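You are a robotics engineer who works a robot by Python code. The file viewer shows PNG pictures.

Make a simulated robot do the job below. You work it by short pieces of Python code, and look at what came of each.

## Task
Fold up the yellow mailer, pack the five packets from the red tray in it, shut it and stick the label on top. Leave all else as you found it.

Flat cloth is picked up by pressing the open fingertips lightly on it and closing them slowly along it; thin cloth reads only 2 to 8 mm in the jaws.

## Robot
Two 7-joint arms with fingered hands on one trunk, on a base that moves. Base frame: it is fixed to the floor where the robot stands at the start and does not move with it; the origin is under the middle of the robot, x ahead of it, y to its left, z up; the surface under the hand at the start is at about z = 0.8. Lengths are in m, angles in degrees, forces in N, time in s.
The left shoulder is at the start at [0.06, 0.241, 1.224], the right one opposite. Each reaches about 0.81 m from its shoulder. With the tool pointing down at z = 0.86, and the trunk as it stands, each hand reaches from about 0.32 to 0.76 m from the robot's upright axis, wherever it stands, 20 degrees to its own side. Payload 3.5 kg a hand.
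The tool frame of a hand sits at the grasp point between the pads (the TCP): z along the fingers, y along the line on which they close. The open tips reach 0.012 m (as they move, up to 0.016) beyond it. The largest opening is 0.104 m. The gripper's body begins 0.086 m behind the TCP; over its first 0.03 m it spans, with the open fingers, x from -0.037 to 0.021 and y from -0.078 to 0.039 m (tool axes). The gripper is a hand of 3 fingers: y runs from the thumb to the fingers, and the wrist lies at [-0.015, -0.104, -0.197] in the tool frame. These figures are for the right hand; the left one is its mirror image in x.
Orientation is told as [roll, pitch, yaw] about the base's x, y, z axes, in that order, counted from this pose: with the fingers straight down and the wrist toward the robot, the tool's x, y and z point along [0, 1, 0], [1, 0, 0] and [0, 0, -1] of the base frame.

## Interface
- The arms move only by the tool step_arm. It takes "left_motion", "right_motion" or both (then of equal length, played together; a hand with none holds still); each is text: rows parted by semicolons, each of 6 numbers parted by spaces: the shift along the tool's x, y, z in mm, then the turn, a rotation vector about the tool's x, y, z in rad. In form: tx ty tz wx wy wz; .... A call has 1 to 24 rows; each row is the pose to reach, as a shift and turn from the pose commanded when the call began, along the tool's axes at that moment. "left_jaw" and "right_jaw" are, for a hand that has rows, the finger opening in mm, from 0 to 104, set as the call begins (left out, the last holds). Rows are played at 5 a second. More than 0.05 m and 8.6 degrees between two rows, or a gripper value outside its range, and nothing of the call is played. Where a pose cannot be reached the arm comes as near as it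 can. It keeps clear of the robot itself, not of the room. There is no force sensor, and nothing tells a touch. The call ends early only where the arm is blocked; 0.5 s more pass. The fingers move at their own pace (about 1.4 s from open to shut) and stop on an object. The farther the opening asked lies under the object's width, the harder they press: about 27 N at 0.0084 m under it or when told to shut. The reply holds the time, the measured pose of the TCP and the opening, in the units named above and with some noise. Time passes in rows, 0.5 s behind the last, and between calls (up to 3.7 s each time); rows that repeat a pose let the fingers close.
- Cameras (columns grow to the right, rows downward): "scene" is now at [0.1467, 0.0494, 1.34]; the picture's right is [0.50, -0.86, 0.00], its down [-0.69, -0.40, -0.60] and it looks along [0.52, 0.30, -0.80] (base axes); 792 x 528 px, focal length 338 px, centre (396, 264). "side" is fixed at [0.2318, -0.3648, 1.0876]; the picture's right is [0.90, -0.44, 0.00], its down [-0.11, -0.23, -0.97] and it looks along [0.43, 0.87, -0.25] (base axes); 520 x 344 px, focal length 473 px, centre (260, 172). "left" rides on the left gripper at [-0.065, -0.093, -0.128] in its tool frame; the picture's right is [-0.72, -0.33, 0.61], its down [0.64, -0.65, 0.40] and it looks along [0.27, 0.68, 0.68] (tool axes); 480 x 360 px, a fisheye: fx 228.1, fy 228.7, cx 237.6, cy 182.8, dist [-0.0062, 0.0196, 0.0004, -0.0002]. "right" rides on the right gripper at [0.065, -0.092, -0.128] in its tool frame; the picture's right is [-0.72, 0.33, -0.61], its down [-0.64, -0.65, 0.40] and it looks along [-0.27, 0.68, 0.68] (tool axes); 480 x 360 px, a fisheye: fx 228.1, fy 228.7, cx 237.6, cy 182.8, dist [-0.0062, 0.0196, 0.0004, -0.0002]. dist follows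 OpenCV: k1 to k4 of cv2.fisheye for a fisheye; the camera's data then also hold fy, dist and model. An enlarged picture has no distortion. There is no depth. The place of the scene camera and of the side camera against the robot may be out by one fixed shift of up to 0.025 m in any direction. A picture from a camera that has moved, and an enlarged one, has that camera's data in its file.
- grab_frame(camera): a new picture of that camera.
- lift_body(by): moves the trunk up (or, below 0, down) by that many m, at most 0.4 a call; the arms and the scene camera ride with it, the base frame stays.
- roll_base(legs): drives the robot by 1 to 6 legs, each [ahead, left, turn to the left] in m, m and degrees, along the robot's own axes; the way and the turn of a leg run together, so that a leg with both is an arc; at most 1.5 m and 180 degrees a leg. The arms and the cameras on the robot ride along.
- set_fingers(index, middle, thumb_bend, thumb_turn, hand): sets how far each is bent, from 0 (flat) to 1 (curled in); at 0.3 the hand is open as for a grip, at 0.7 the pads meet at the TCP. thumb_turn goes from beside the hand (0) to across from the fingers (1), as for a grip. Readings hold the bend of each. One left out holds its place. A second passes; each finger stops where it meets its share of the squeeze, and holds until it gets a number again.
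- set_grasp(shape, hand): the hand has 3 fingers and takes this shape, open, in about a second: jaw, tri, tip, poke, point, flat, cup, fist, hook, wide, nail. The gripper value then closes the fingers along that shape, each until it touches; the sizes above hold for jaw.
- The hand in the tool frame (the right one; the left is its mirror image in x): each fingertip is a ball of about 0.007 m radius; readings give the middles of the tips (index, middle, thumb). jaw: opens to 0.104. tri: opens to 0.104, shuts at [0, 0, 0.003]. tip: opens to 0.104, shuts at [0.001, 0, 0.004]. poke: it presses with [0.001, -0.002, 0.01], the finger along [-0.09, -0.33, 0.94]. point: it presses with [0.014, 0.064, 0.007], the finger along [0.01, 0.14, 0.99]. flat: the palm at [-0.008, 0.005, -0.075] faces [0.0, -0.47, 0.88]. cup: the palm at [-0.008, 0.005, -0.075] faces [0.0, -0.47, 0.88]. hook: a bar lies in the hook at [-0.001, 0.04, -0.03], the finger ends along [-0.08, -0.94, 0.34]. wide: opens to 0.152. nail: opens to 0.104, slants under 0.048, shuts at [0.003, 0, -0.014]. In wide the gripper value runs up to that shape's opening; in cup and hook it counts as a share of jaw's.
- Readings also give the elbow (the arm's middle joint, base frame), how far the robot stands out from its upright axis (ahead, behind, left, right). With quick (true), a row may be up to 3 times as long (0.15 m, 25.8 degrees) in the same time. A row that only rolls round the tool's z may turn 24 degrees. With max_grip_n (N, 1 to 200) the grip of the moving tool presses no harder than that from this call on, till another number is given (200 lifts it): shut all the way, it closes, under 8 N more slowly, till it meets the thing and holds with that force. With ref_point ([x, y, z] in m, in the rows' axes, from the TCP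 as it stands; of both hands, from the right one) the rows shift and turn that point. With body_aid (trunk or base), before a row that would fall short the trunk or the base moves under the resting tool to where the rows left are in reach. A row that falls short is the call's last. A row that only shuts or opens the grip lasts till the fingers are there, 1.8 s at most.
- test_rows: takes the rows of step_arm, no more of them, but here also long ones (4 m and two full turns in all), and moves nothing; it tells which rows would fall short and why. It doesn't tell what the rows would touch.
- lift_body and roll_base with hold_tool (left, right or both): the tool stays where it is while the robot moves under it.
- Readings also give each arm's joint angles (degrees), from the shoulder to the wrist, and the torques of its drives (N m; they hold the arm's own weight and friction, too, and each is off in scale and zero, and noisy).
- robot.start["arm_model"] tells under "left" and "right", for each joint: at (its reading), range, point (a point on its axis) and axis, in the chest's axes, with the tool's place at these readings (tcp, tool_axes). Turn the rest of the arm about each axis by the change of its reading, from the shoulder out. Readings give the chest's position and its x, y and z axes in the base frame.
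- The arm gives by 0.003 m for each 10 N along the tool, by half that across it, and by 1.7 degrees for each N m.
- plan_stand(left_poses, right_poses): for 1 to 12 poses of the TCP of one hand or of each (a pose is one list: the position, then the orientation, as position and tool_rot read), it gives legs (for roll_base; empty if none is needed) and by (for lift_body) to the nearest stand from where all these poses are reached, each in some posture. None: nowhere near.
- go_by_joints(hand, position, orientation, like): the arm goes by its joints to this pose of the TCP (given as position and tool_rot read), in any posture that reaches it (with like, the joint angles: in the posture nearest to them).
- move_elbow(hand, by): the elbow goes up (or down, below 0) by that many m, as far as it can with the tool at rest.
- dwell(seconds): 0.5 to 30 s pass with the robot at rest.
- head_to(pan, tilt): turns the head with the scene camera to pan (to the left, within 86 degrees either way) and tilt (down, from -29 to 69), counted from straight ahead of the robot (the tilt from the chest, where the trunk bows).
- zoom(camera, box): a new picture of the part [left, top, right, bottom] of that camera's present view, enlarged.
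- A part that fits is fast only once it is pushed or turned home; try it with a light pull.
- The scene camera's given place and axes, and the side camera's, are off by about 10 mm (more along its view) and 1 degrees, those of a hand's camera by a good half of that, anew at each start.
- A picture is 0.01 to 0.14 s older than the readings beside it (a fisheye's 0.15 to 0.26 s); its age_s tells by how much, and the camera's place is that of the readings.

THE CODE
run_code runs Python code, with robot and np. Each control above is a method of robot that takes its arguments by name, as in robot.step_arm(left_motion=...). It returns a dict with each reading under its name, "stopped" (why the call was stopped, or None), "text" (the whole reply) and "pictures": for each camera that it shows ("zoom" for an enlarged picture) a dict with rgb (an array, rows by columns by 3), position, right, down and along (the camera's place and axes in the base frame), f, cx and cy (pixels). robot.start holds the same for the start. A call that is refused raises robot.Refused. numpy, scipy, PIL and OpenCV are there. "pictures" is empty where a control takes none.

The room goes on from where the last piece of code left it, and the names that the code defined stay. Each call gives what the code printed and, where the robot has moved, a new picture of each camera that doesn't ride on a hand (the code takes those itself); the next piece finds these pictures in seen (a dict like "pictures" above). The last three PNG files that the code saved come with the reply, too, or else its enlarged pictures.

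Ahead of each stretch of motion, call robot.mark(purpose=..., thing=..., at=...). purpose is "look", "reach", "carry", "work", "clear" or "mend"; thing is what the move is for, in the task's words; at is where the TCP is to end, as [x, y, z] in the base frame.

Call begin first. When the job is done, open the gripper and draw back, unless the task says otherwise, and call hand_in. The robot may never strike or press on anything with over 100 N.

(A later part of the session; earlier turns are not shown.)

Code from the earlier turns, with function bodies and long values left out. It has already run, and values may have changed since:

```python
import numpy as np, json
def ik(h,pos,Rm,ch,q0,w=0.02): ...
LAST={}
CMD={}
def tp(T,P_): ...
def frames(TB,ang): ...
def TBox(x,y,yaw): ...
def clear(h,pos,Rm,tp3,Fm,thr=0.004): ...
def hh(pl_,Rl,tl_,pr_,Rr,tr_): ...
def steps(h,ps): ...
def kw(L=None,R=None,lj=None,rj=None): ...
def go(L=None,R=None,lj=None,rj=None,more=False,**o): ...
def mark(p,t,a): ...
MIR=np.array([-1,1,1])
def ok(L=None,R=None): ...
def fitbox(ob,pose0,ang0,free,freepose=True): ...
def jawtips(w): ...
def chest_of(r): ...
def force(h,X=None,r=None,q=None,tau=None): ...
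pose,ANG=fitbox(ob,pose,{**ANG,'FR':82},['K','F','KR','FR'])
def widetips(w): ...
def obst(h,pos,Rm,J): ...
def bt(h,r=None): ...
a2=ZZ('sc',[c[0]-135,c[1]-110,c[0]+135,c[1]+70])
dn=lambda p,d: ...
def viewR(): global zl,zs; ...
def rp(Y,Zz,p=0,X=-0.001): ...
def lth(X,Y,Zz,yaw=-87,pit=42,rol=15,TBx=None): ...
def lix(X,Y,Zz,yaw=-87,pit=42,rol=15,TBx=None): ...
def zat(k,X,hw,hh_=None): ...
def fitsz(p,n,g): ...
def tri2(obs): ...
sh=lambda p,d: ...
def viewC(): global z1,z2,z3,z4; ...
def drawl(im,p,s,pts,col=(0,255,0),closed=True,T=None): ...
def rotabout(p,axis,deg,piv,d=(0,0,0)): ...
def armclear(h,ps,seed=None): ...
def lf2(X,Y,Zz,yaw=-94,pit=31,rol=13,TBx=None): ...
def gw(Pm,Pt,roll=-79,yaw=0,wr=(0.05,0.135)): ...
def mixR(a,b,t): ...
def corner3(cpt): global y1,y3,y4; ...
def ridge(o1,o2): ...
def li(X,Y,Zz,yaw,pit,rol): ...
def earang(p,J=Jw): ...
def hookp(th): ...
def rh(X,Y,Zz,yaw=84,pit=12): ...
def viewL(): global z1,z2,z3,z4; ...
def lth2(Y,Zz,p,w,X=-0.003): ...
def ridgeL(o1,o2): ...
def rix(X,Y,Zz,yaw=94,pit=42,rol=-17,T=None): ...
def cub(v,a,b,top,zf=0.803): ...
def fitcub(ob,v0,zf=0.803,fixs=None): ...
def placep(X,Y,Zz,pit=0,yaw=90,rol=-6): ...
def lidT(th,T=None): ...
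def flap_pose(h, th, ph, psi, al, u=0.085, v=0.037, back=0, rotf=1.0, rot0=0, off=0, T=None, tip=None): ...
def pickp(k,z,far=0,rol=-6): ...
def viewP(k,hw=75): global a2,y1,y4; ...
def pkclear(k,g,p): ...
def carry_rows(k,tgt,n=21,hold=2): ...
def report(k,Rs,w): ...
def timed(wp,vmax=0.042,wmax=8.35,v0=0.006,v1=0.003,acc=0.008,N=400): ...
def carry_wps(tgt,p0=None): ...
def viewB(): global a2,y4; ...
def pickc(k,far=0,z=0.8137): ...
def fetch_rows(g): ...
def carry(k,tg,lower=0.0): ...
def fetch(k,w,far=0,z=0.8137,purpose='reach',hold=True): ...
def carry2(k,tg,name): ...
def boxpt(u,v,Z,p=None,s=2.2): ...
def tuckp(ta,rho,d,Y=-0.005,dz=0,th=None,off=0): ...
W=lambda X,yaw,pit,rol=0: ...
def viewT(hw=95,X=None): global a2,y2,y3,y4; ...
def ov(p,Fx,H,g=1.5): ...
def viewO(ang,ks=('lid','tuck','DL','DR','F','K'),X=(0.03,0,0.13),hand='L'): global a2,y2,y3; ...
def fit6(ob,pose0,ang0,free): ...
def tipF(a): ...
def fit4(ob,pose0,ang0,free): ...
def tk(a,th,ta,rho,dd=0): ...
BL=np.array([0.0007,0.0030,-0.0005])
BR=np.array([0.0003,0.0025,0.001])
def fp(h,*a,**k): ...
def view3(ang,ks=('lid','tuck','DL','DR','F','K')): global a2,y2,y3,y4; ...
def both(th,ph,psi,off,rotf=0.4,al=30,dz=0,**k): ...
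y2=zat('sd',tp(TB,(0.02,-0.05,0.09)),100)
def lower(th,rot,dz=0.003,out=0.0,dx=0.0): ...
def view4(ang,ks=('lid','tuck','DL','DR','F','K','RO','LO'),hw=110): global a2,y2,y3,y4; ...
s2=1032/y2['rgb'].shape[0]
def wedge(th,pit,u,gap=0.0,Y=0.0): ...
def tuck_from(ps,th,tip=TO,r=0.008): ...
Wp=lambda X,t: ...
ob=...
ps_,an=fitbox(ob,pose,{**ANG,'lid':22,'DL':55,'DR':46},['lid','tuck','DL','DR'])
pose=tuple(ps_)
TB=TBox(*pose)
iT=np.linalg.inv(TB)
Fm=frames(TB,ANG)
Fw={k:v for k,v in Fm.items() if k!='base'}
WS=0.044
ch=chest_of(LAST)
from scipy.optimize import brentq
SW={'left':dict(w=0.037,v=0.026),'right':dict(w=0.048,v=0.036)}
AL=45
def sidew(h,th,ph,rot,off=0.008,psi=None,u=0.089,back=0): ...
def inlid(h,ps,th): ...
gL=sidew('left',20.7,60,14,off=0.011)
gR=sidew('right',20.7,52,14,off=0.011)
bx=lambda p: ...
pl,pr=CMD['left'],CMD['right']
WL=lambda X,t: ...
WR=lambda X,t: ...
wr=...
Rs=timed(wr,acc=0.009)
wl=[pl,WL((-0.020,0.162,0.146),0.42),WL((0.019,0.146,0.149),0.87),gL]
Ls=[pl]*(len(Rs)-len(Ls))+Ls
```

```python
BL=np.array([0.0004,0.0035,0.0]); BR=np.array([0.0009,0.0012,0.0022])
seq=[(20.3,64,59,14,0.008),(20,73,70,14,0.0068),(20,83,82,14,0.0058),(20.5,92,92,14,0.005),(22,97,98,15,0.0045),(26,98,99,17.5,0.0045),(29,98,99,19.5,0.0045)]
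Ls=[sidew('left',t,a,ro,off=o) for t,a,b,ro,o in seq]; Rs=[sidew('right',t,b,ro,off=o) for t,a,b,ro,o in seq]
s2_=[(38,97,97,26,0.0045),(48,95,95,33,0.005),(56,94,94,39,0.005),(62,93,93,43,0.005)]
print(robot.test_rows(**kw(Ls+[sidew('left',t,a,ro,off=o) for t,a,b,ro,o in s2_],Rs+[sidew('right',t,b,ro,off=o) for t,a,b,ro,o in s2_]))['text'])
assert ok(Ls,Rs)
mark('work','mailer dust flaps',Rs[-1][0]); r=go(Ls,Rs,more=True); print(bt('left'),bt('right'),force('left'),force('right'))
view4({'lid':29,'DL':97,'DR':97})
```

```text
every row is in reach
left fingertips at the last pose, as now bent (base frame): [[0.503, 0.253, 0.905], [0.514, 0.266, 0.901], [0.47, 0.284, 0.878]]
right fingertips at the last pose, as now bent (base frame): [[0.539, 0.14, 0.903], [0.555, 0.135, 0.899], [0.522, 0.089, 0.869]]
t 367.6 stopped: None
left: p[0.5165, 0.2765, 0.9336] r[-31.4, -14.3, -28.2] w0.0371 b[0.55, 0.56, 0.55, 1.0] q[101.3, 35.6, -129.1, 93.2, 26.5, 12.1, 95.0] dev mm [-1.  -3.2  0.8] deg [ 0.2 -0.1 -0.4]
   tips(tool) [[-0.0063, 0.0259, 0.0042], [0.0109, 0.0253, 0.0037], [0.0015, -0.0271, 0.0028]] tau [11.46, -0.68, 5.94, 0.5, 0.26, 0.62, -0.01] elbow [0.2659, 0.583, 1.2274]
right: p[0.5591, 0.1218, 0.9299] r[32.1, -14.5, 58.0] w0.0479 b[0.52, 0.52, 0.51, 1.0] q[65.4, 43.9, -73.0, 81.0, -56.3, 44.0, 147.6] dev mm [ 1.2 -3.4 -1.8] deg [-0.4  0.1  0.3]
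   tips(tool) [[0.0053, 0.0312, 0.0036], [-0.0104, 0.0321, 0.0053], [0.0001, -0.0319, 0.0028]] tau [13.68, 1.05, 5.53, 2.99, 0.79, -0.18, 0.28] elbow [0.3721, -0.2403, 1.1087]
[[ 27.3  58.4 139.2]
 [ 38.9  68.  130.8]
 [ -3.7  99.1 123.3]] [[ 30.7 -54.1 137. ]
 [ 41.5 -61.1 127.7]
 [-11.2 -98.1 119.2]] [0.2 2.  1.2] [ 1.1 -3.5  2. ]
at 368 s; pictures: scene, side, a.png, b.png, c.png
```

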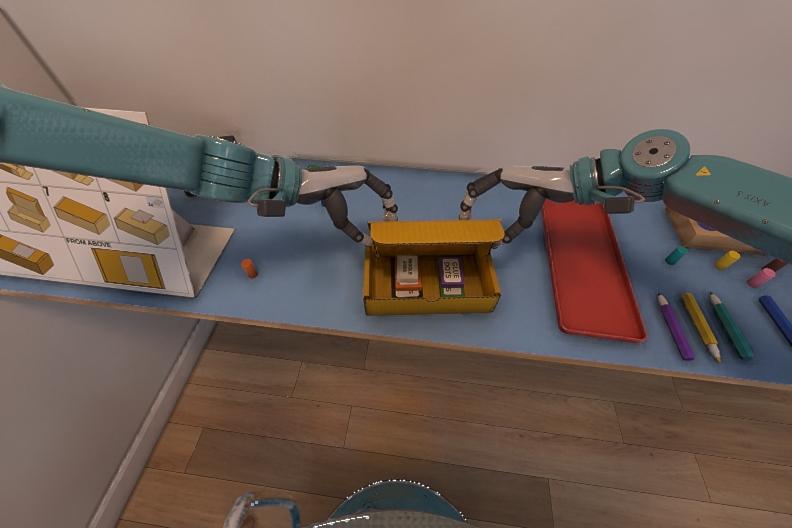

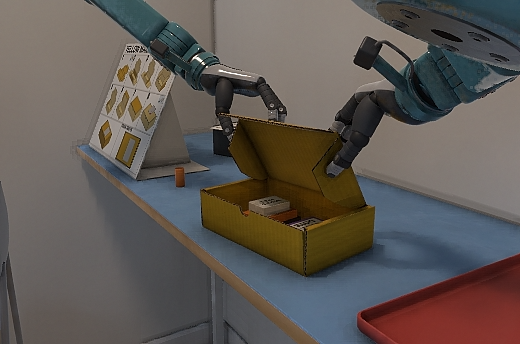

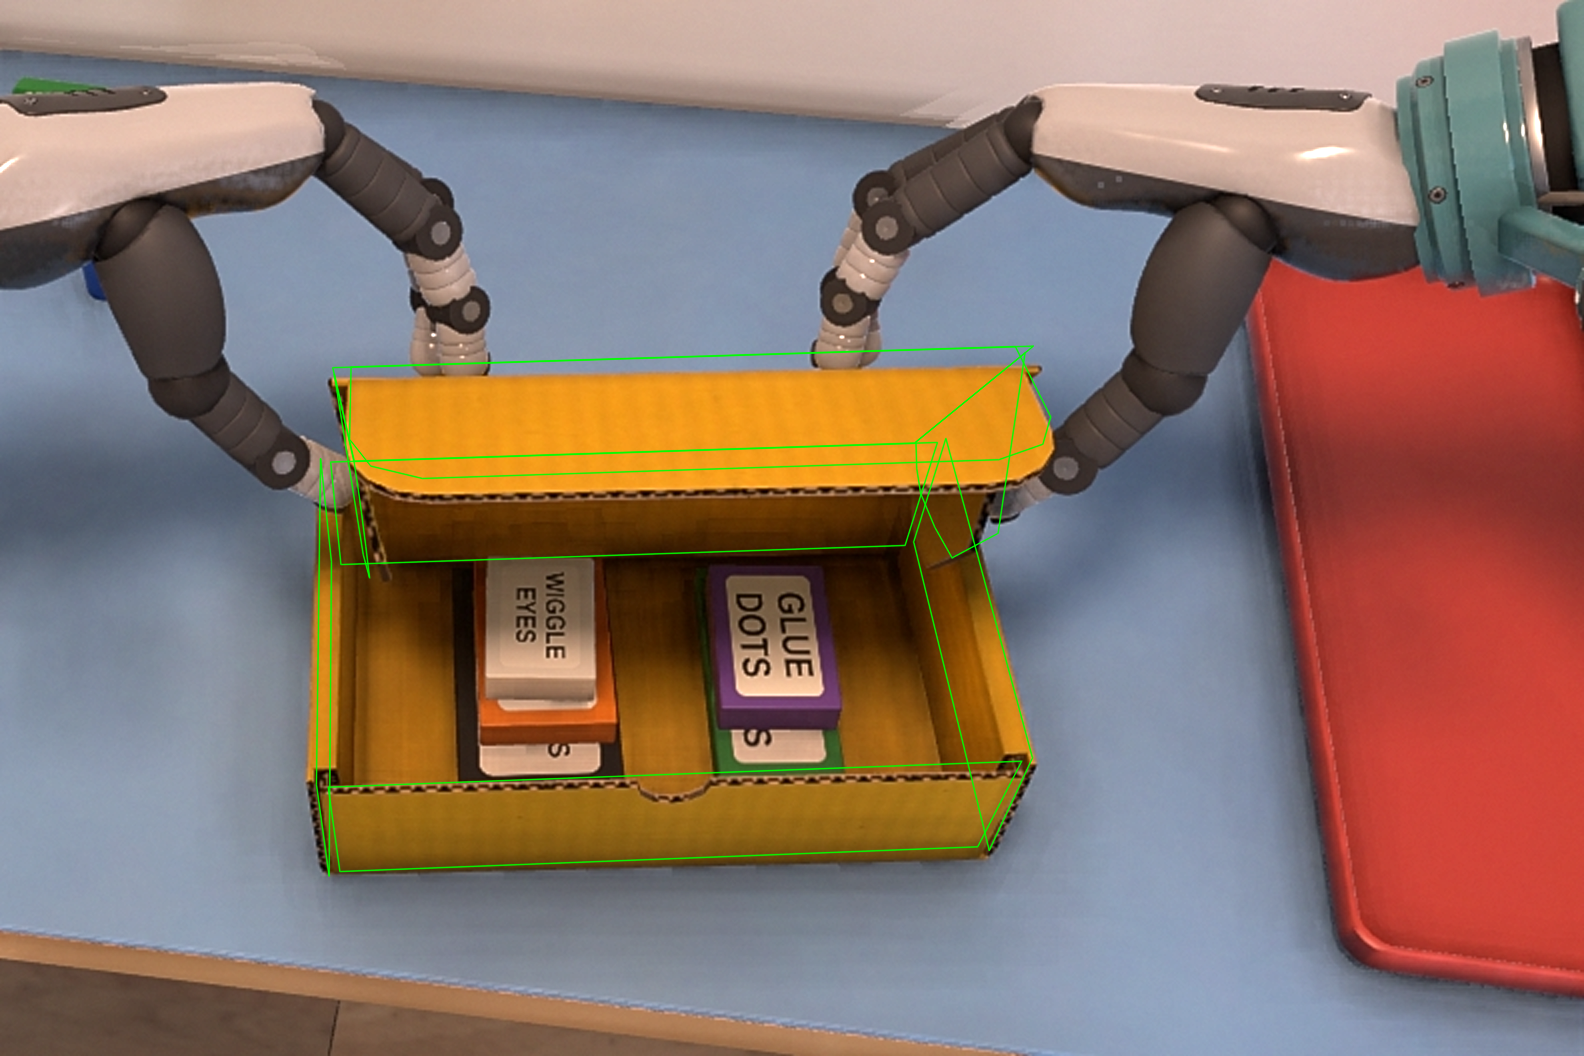

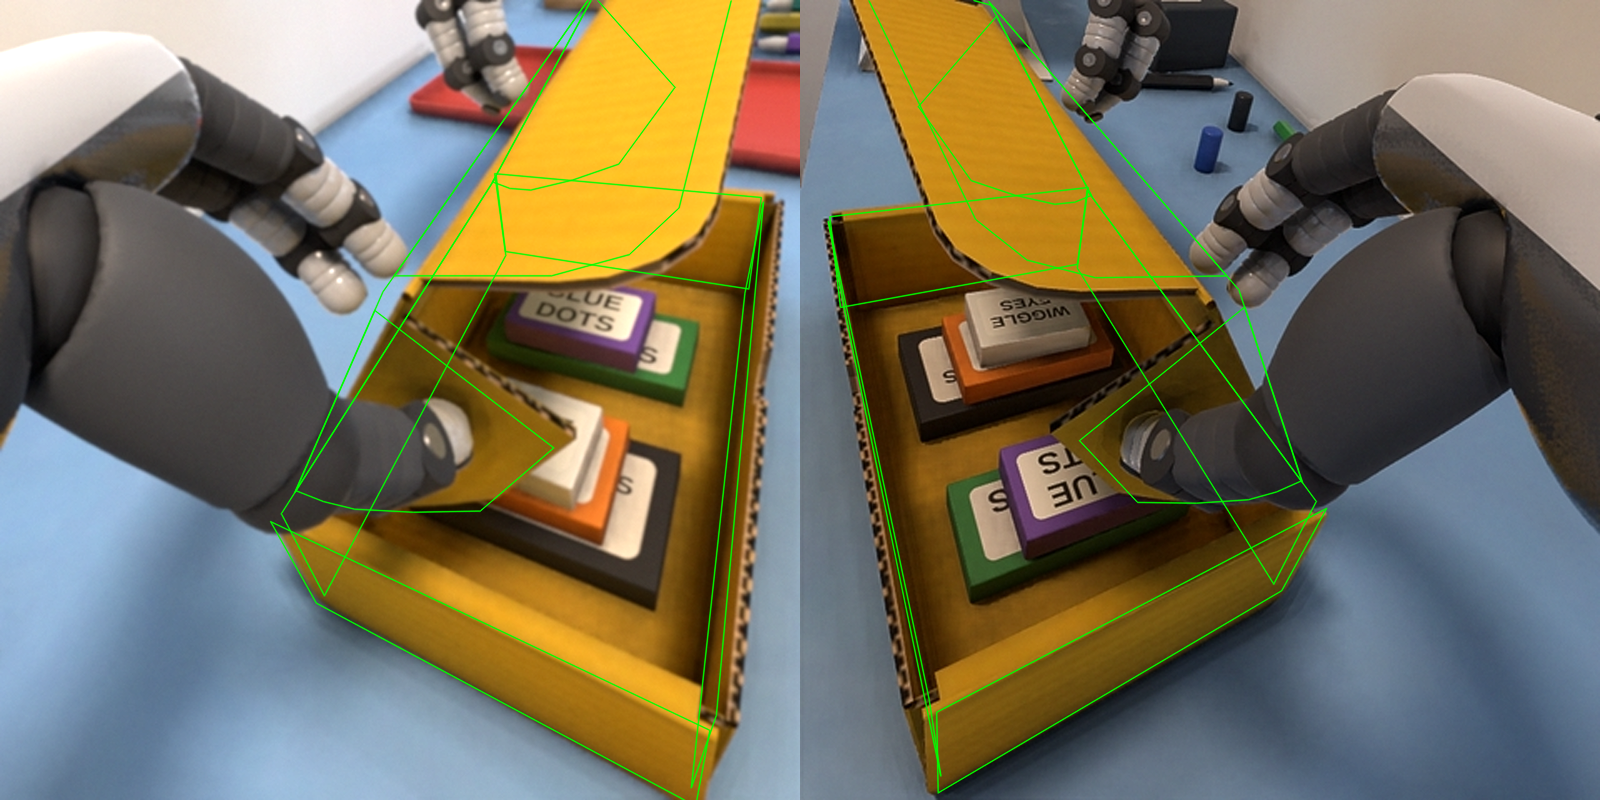

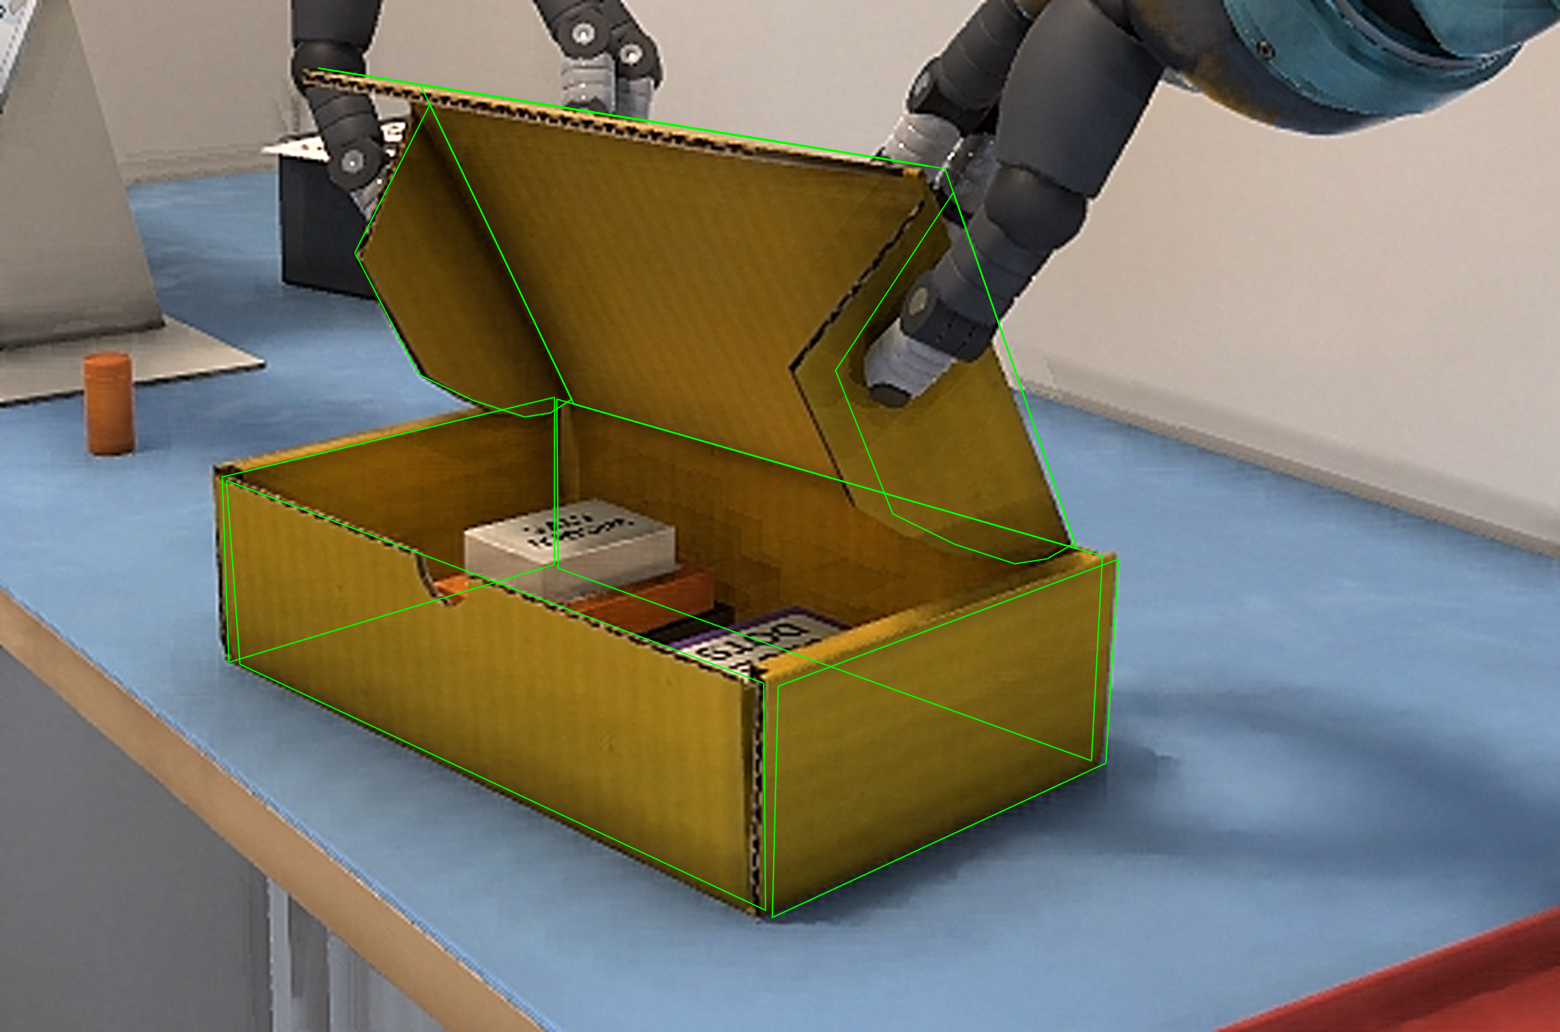

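```python
ob=[(a2,2,329,382,'lid',(0.124,0.098,0)),(a2,2,1040,368,'lid',(0.124,-0.098,0)),(a2,2,674,799,'F',(0.047,0,0)),(a2,2,308,783,'LO',(0.0585,0.065,-0.0015)),(a2,2,323,873,'LO',(-0.001,0.065,-0.0015)),(a2,2,986,858,'RO',(-0.001,-0.065,-0.0015)),(a2,2,1036,764,'RO',(0.0585,-0.065,-0.0015)),
(y2,s2,1117,555,'RO',(0.0585,0.065,-0.0015)),(y2,s2,760,916,'RO',(-0.001,-0.065,-0.0015)),(y2,s2,358,255,'DL',(0.0485,-0.1,0)),(y2,s2,421,377,'DL',(0.0485,-0.054,0)),(y2,s2,791,369,'DR',(0.0485,0.1,0)),(y2,s2,853,504,'DR',(0.0485,0.054,0))]
ps_,an=fitbox(ob,pose,{**ANG,'lid':31,'DL':100,'DR':103},['lid','DL','DR'])
pose=tuple(ps_); TB=TBox(*pose); iT=np.linalg.inv(TB)
print([np.round((sidew(h,29.5,100,19.5,off=0.005)[0]-CMD[h][0])*1000,1) for h in SW])
seq=[(33,98,99,22,0.006),(38,97,97,25.5,0.0068),(44,96,96,30,0.0072),(50,94,94,34,0.0076),(55,92,92,37.5,0.008),(57,92,92,39,0.008)]
Ls=[sidew('left',t,a,ro,off=o) for t,a,b,ro,o in seq]; Rs=[sidew('right',t,b,ro,off=o) for t,a,b,ro,o in seq]
print(inlid('left',Ls[-1],57).tolist(),inlid('right',Rs[-1],57).tolist())
assert ok(Ls,Rs)
mark('work','mailer lid',Rs[-1][0]); r=go(Ls,Rs,more=True); print(bt('left'),bt('right'),force('left'),force('right'))
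view4({'lid':56,'DL':92,'DR':92})
```

```text
pose [ 0.5235  0.1941 15.2979] {'F': 87.5, 'FR': 91.0, 'FL': 91.0, 'K': 90.7, 'lid': 30.4, 'DR': 110.2, 'KR': 91.0, 'KL': 91.0, 'RO': 90.0, 'RS': 90.0, 'RI': 90.0, 'DL': 100.7, 'LO': 90.0, 'LS': 90.0, 'LI': 90.0, 'tuck': 47.8} res [1.2 1.  2.  0.7 1.7 1.7 0.1 0.8 2.3 1.9 1.1 0.6 0.3]
[array([-0.9, -0.6, -0.6]), array([-3.3, -0.6, -0.7])]
[[81.3, 65.1, -8.7], [66.9, 73.6, -11.9], [89.0, 103.6, 26.3]] [[78.1, -59.2, -8.2], [63.8, -68.0, -11.1], [89.0, -103.2, 36.3]]
t 369.5 stopped: None
left: p[0.4895, 0.2767, 0.901] r[-16.2, -28.0, -34.2] w0.0372 b[0.56, 0.56, 0.56, 1.0] q[72.0, 48.1, -99.1, 104.5, 11.0, -3.3, 71.6] dev mm [-0.5 -2.   1.2] deg [ 0.  -0.3  0.1]
   tips(tool) [[-0.0051, 0.0247, 0.0035], [0.0109, 0.0253, 0.0037], [-0.0005, -0.0255, 0.0029]] tau [8.84, 1.05, 5.32, 2.02, 0.09, 0.51, 0.07] elbow [0.2012, 0.6175, 1.1269]
right: p[0.5341, 0.1082, 0.8971] r[17.4, -28.5, 62.4] w0.0481 b[0.51, 0.52, 0.52, 1.0] q[49.0, 50.8, -65.0, 93.9, -56.0, 27.8, 125.3] dev mm [-0.1 -2.5  0.4] deg [-0.4  0.  -0. ]
   tips(tool) [[0.0053, 0.0312, 0.0036], [-0.0104, 0.0321, 0.0053], [0.0001, -0.0319, 0.0028]] tau [12.28, 4.12, 4.37, 2.73, 0.29, -0.22, 0.26] elbow [0.3268, -0.276, 1.0753]
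[[ -0.7  67.5 110.4]
 [ 12.7  75.4 106.6]
 [-25.8 104.   86.2]] [[   2.3  -60.8  109.9]
 [  15.5  -67.8  104.7]
 [ -31.3 -104.7   79.1]] [0.  1.1 1.9] [-0.5 -2.5  2.8]
at 369 s; pictures: scene, side, a.png, b.png, c.png
```

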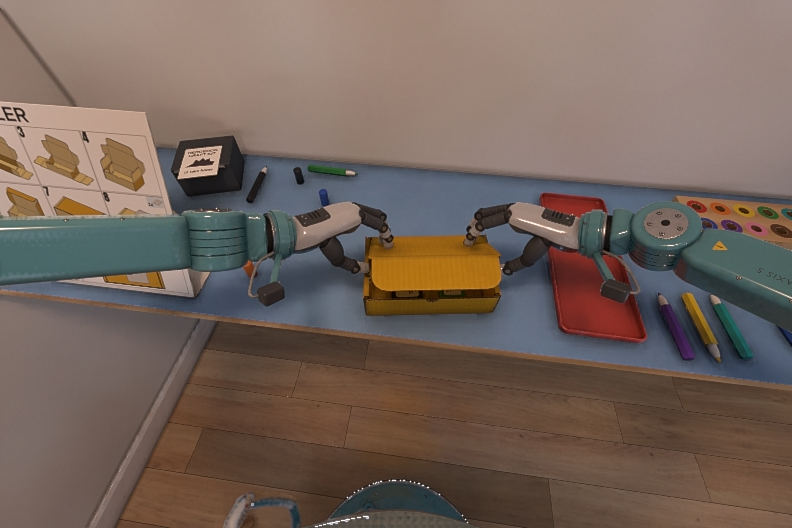

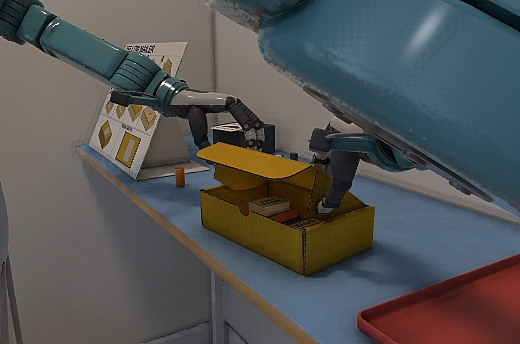

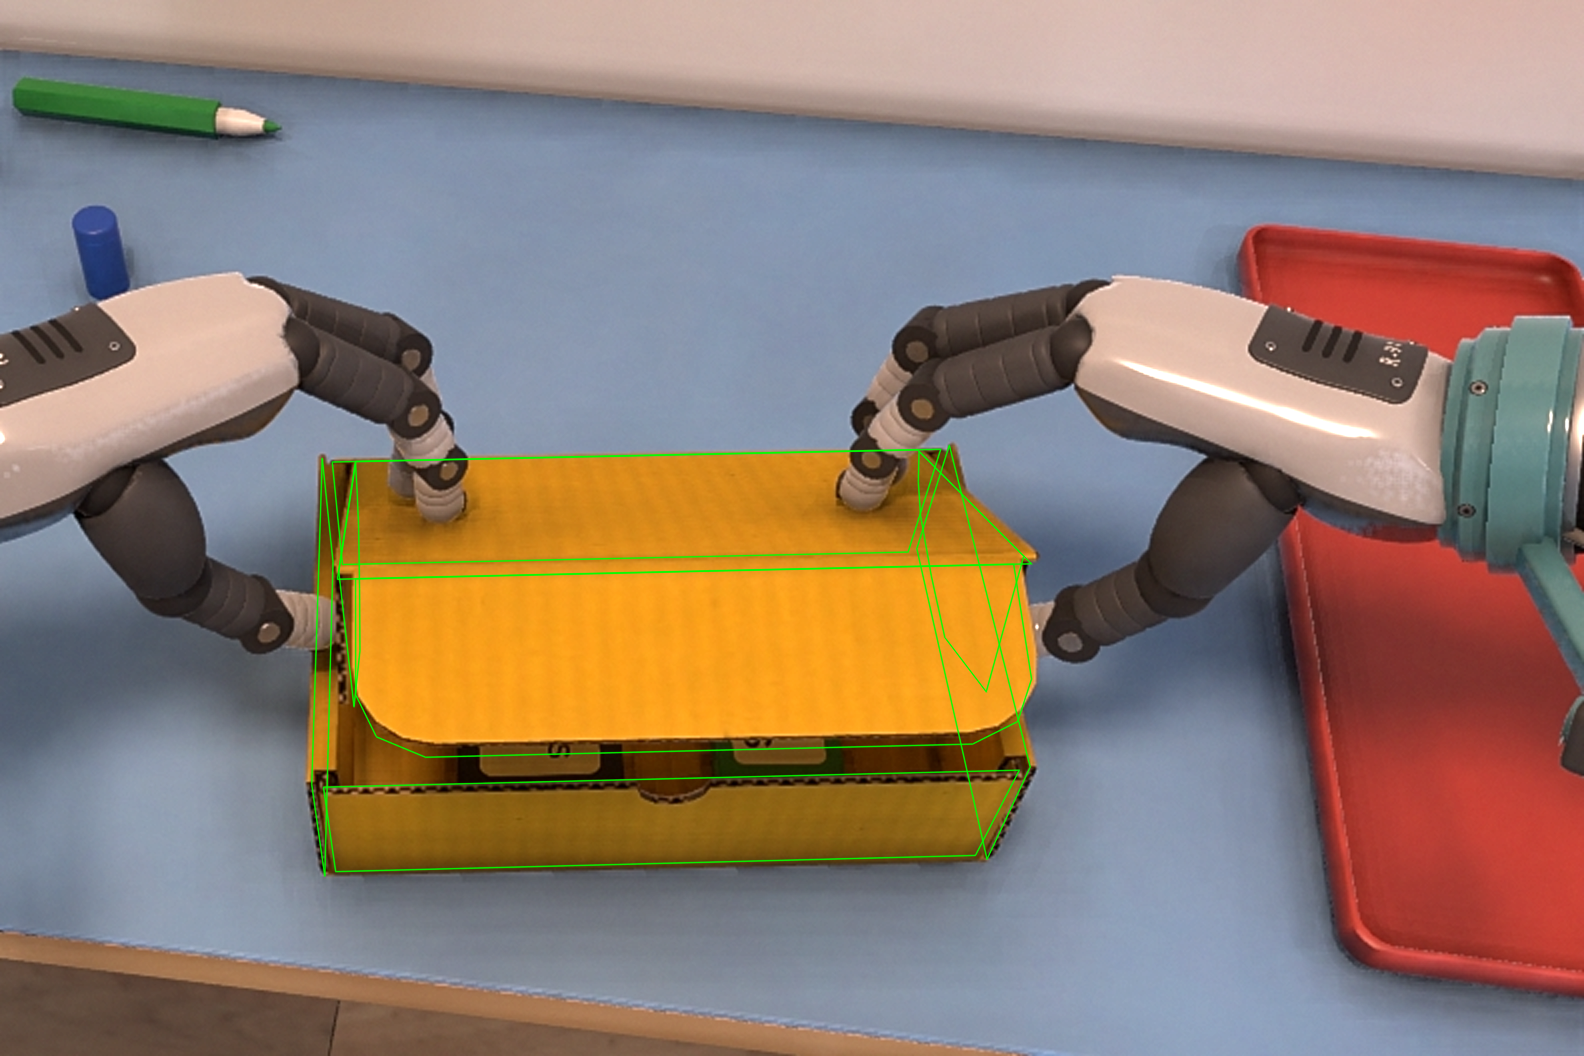

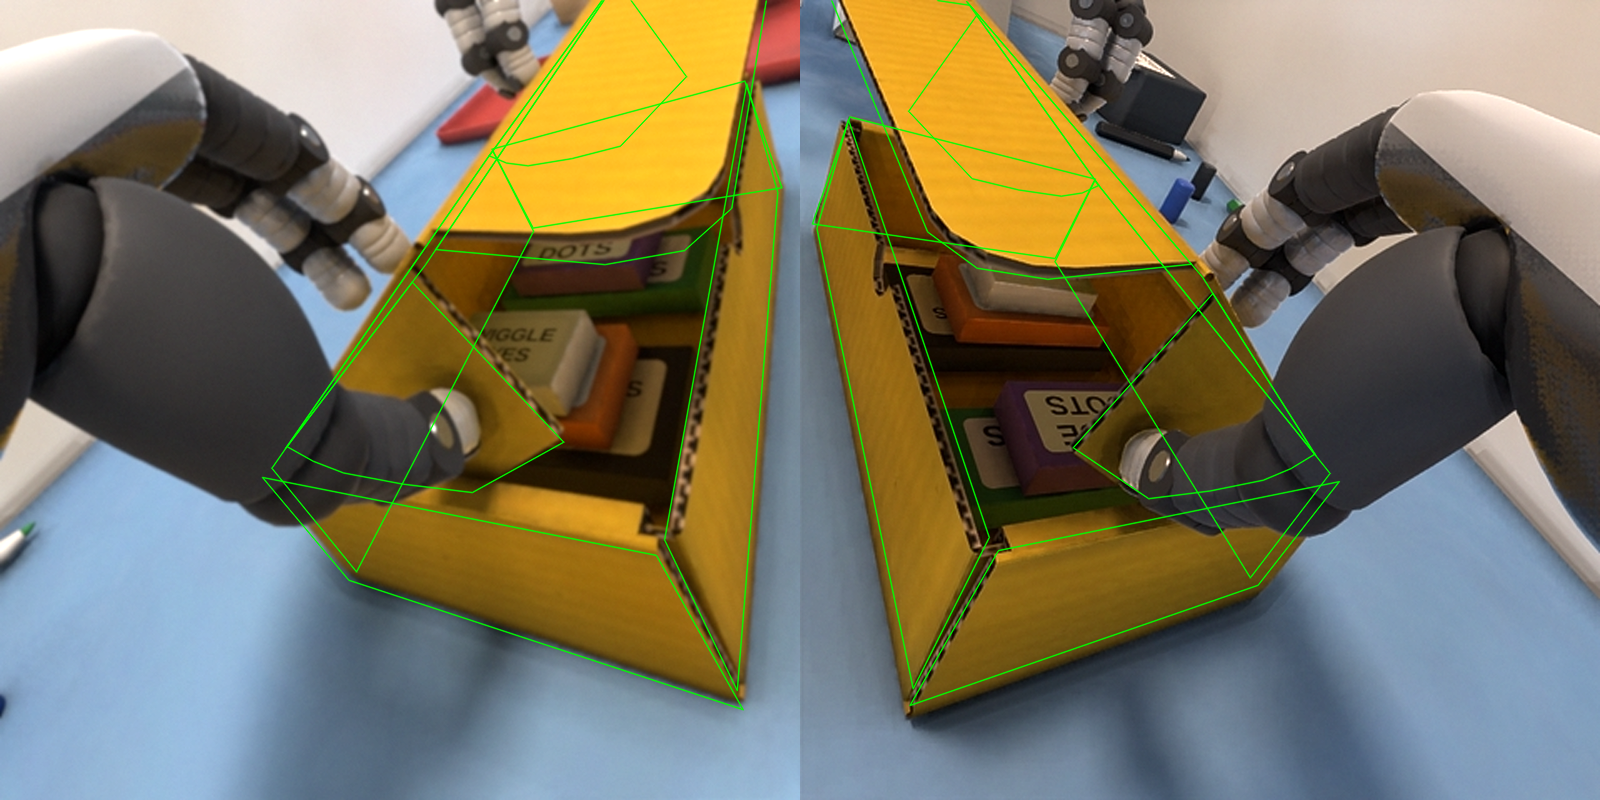

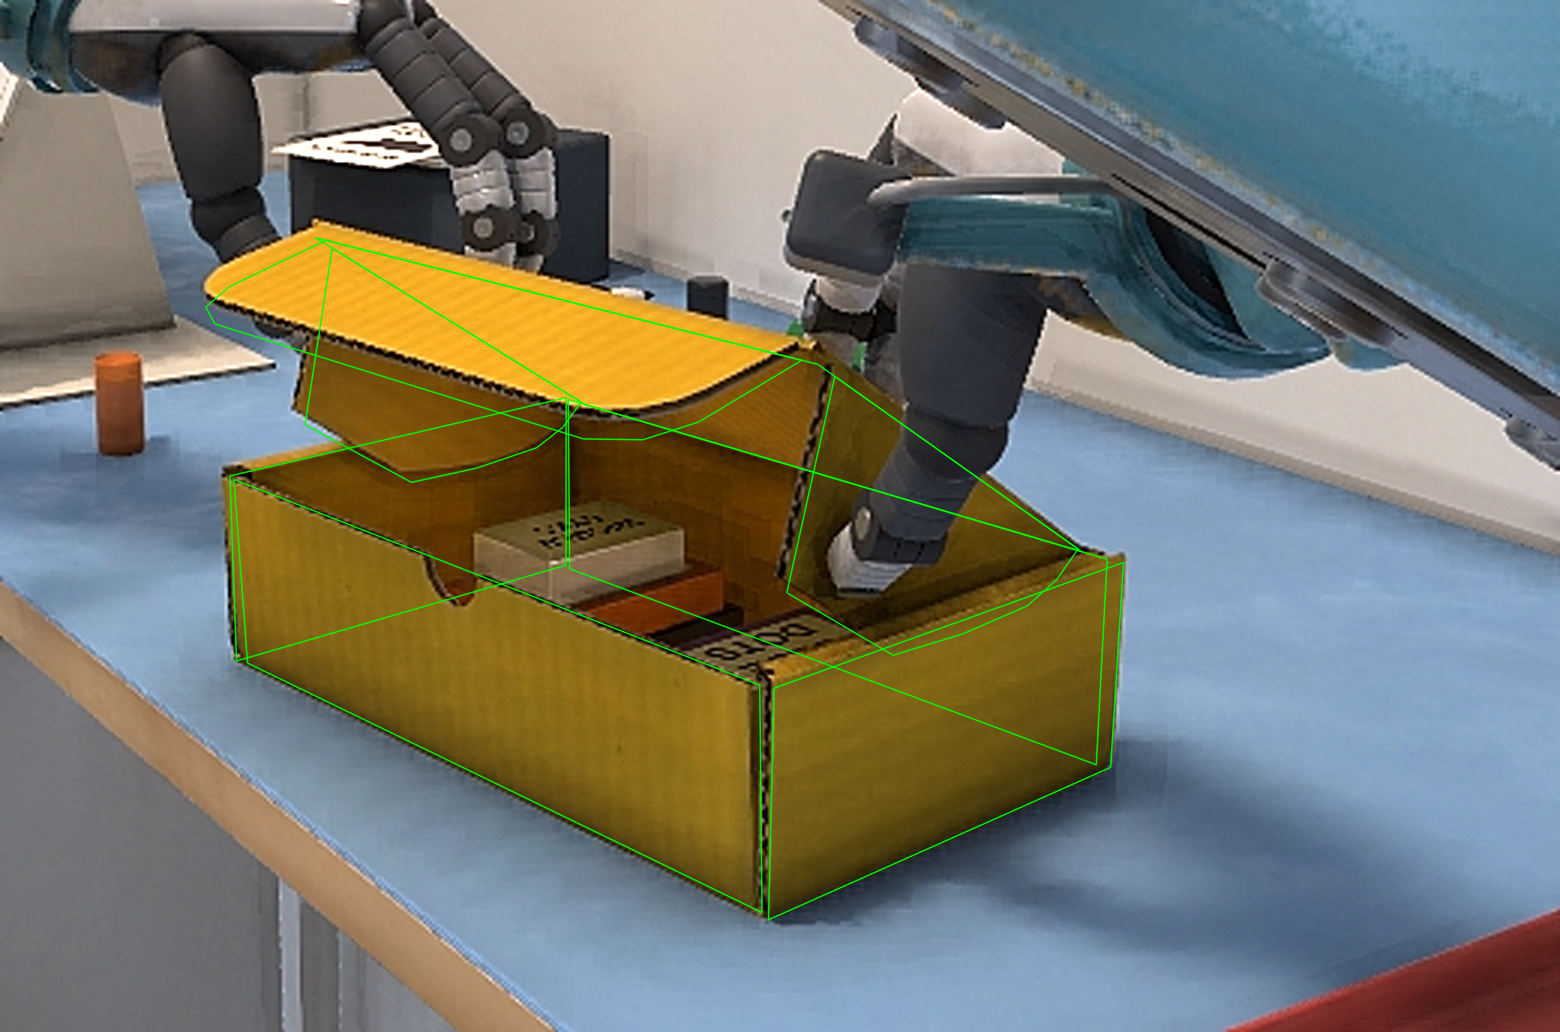

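```python
ob=[(a2,2,336,568,'lid',(0.124,0.098,0)),(a2,2,1037,555,'lid',(0.124,-0.098,0)),(a2,2,674,800,'F',(0.047,0,0)),(a2,2,308,783,'LO',(0.0585,0.065,-0.0015)),(a2,2,323,873,'LO',(-0.001,0.065,-0.0015)),(a2,2,987,859,'RO',(-0.001,-0.065,-0.0015)),(a2,2,1036,765,'RO',(0.0585,-0.065,-0.0015)),(a2,2,320,457,'LO',(0.0585,-0.065,-0.0015)),(a2,2,953,444,'RO',(0.0585,0.065,-0.0015)),
(y2,s2,1125,556,'RO',(0.0585,0.065,-0.0015)),(y2,s2,766,917,'RO',(-0.001,-0.065,-0.0015)),(y2,s2,816,346,'lid',(0.124,-0.098,0)),(y2,s2,315,221,'lid',(0.124,0.098,-0.0015)),(y2,s2,585,411,'tuck',(0.052,-0.073,0)),(y2,s2,297,408,'DL',(0.0485,-0.1,0)),(y2,s2,782,577,'DR',(0.0485,0.1,0))]
ps_,an=fitbox(ob,pose,{**ANG,'lid':54,'DL':91,'DR':92},['lid','tuck','DL','DR'])
pose=tuple(ps_); TB=TBox(*pose); iT=np.linalg.inv(TB); ANG.update({k:an[k] for k in('lid','tuck','DL','DR')})
Fm=frames(TB,ANG); Fw={k:v for k,v in Fm.items() if k!='base'}
BL=np.array([0.0006,0.0028,-0.0005])
p0=CMD['left']; g=wedge(ANG['lid'],-4,0.1015,gap=-0.0015,Y=0.001); print(bx(p0),bx(g),tuck_from(g,ANG['lid']))
Wp=lambda X,t:(tp(TB,X)+BL,mixR(p0[1],g[1],t))
wp=[p0,sh(p0,(0.002,0.006,0.016)),Wp((-0.016,0.090,0.150),0.22),Wp((-0.034,0.045,0.165),0.72),Wp((-0.043,0.006,0.150),0.98),g]
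Ls=timed(wp,acc=0.008); print(len(Ls),steps('left',Ls))
for i,a in enumerate(Ls):
    a_=(a[0]-BL,a[1]); print(i,bx(a_),clear('left',*a_,widetips(0.044),Fw,0.006),hh(*a_,widetips(0.044),*CMD['right'],jawtips(0.048)))
print(robot.test_rows(**kw(Ls,None))['text'])
```

```text
pose [ 0.5229  0.194  15.1838] {'F': 87.5, 'FR': 91.0, 'FL': 91.0, 'K': 90.7, 'lid': 54.3, 'DR': 93.4, 'KR': 91.0, 'KL': 91.0, 'RO': 90.0, 'RS': 90.0, 'RI': 90.0, 'DL': 87.3, 'LO': 90.0, 'LS': 90.0, 'LI': 90.0, 'tuck': 45.9} res [1.5 0.6 2.  0.8 2.1 1.6 0.4 1.  0.7 0.8 2.4 2.6 0.9 0.2 0.8 0.2]
[-10.  90.  99.] [-44.   4. 128.] (np.float64(51.1), np.float64(36.5), [-88.7, 115.7], [-76.1, 127.7])
14 (17, np.float64(8.1))
0 [-10.  91. 106.] ['lid/index:5', 'DL/thumb:3'] (111, np.str_('index'), np.str_('index'))
1 [ -9.  94. 118.] [] (115, np.str_('index'), np.str_('index'))
2 [-11.  93. 132.] [] (118, np.str_('index'), np.str_('index'))
3 [-14.  91. 146.] ['lid/thumb:4', 'DL/thumb:5'] (120, np.str_('index'), np.str_('index'))
4 [-18.  87. 154.] ['lid/thumb:5'] (118, np.str_('index'), np.str_('index'))
5 [-23.  78. 159.] [] (112, np.str_('index'), np.str_('index'))
6 [-28.  65. 163.] [] (102, np.str_('index'), np.str_('index'))
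7 [-33.  50. 165.] [] (91, np.str_('index'), np.str_('index'))
8 [-36.  36. 164.] [] (79, np.str_('index'), np.str_('index'))
9 [-40.  20. 159.] [] (65, np.str_('index'), np.str_('index'))
10 [-42.   9. 153.] [] (56, np.str_('index'), np.str_('index'))
11 [-44.   4. 144.] [] (50, np.str_('index'), np.str_('index'))
12 [-45.   2. 133.] ['lid/index:2', 'lid/middle:2', 'tuck/thumb:1'] (46, np.str_('index'), np.str_('index'))
13 [-46.   1. 129.] ['lid/index:-2', 'lid/middle:-2', 'tuck/thumb:-4'] (44, np.str_('index'), np.str_('index'))
every row is in reach
left fingertips at the last pose, as now bent (base frame): [[0.503, 0.184, 0.924], [0.499, 0.2, 0.924], [0.453, 0.176, 0.928]]
at 369 s; pictures: scene, side
```

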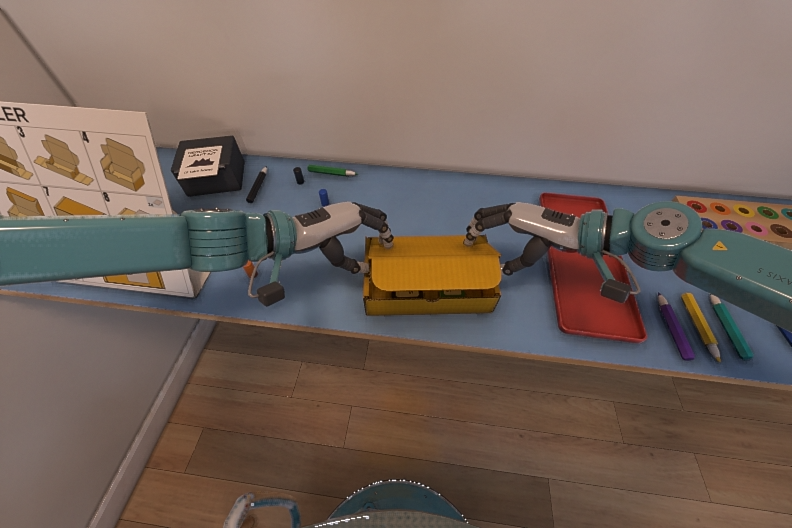

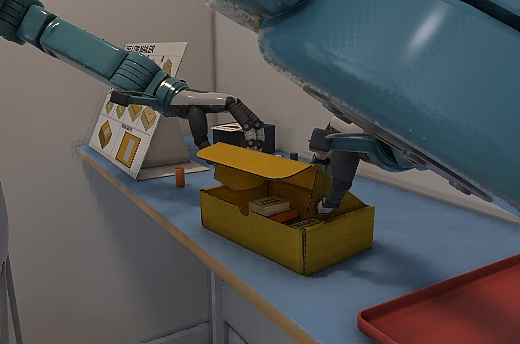

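```python
wp=[p0,sh(p0,(0.002,0.008,0.016)),Wp((-0.016,0.095,0.154),0.22),Wp((-0.034,0.046,0.167),0.72),Wp((-0.043,0.006,0.150),0.98),g]
Ls=timed(wp,acc=0.008); assert ok(Ls,None)
mark('reach','mailer tuck flap',g[0]); r=go(Ls,None,lj=44,more=True); print(bt('left'),bt('right'),force('left'),force('right'))
view4({'tuck':51})
```

```text
t 372.8 stopped: None
left: p[0.4775, 0.1833, 0.93] r[-0.1, 3.8, 14.9] w0.0438 b[0.54, 0.53, 0.54, 1.0] q[91.8, 6.9, -101.9, 102.4, 50.0, -86.3, 104.9] dev mm [-1.5 -2.5  1.4] deg [-0.  -0.2 -0.3]
   tips(tool) [[-0.0057, 0.0287, 0.0038], [0.0103, 0.0287, 0.004], [0.0002, -0.0315, 0.0026]] tau [11.0, -0.87, 5.22, 0.13, -0.48, 0.03, 0.04] elbow [0.3357, 0.4435, 1.1919]
right: p[0.5344, 0.1071, 0.8955] r[17.5, -28.5, 62.3] w0.0477 b[0.52, 0.52, 0.51, 1.0] q[49.2, 51.0, -65.1, 94.2, -56.0, 27.8, 125.6] dev mm [ 0.2 -3.6 -1.2] deg [-0.4  0.1 -0.1]
   tips(tool) [[0.0067, 0.0309, 0.0037], [-0.0104, 0.0321, 0.0053], [-0.0006, -0.0343, 0.0023]] tau [11.65, 3.61, 5.07, 2.48, 0.45, -0.08, 0.19] elbow [0.3241, -0.281, 1.0752]
[[-18.2  -4.3 123.8]
 [-18.2  11.7 123.6]
 [-78.2   1.9 129. ]] [[   1.8  -61.4  108.4]
 [  16.3  -69.   103.1]
 [ -31.5 -108.1   76.5]] [-1.   0.4  2.7] [-0.3 -2.5  2.6]
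at 373 s; pictures: scene, side, a.png, b.png, c.png
```

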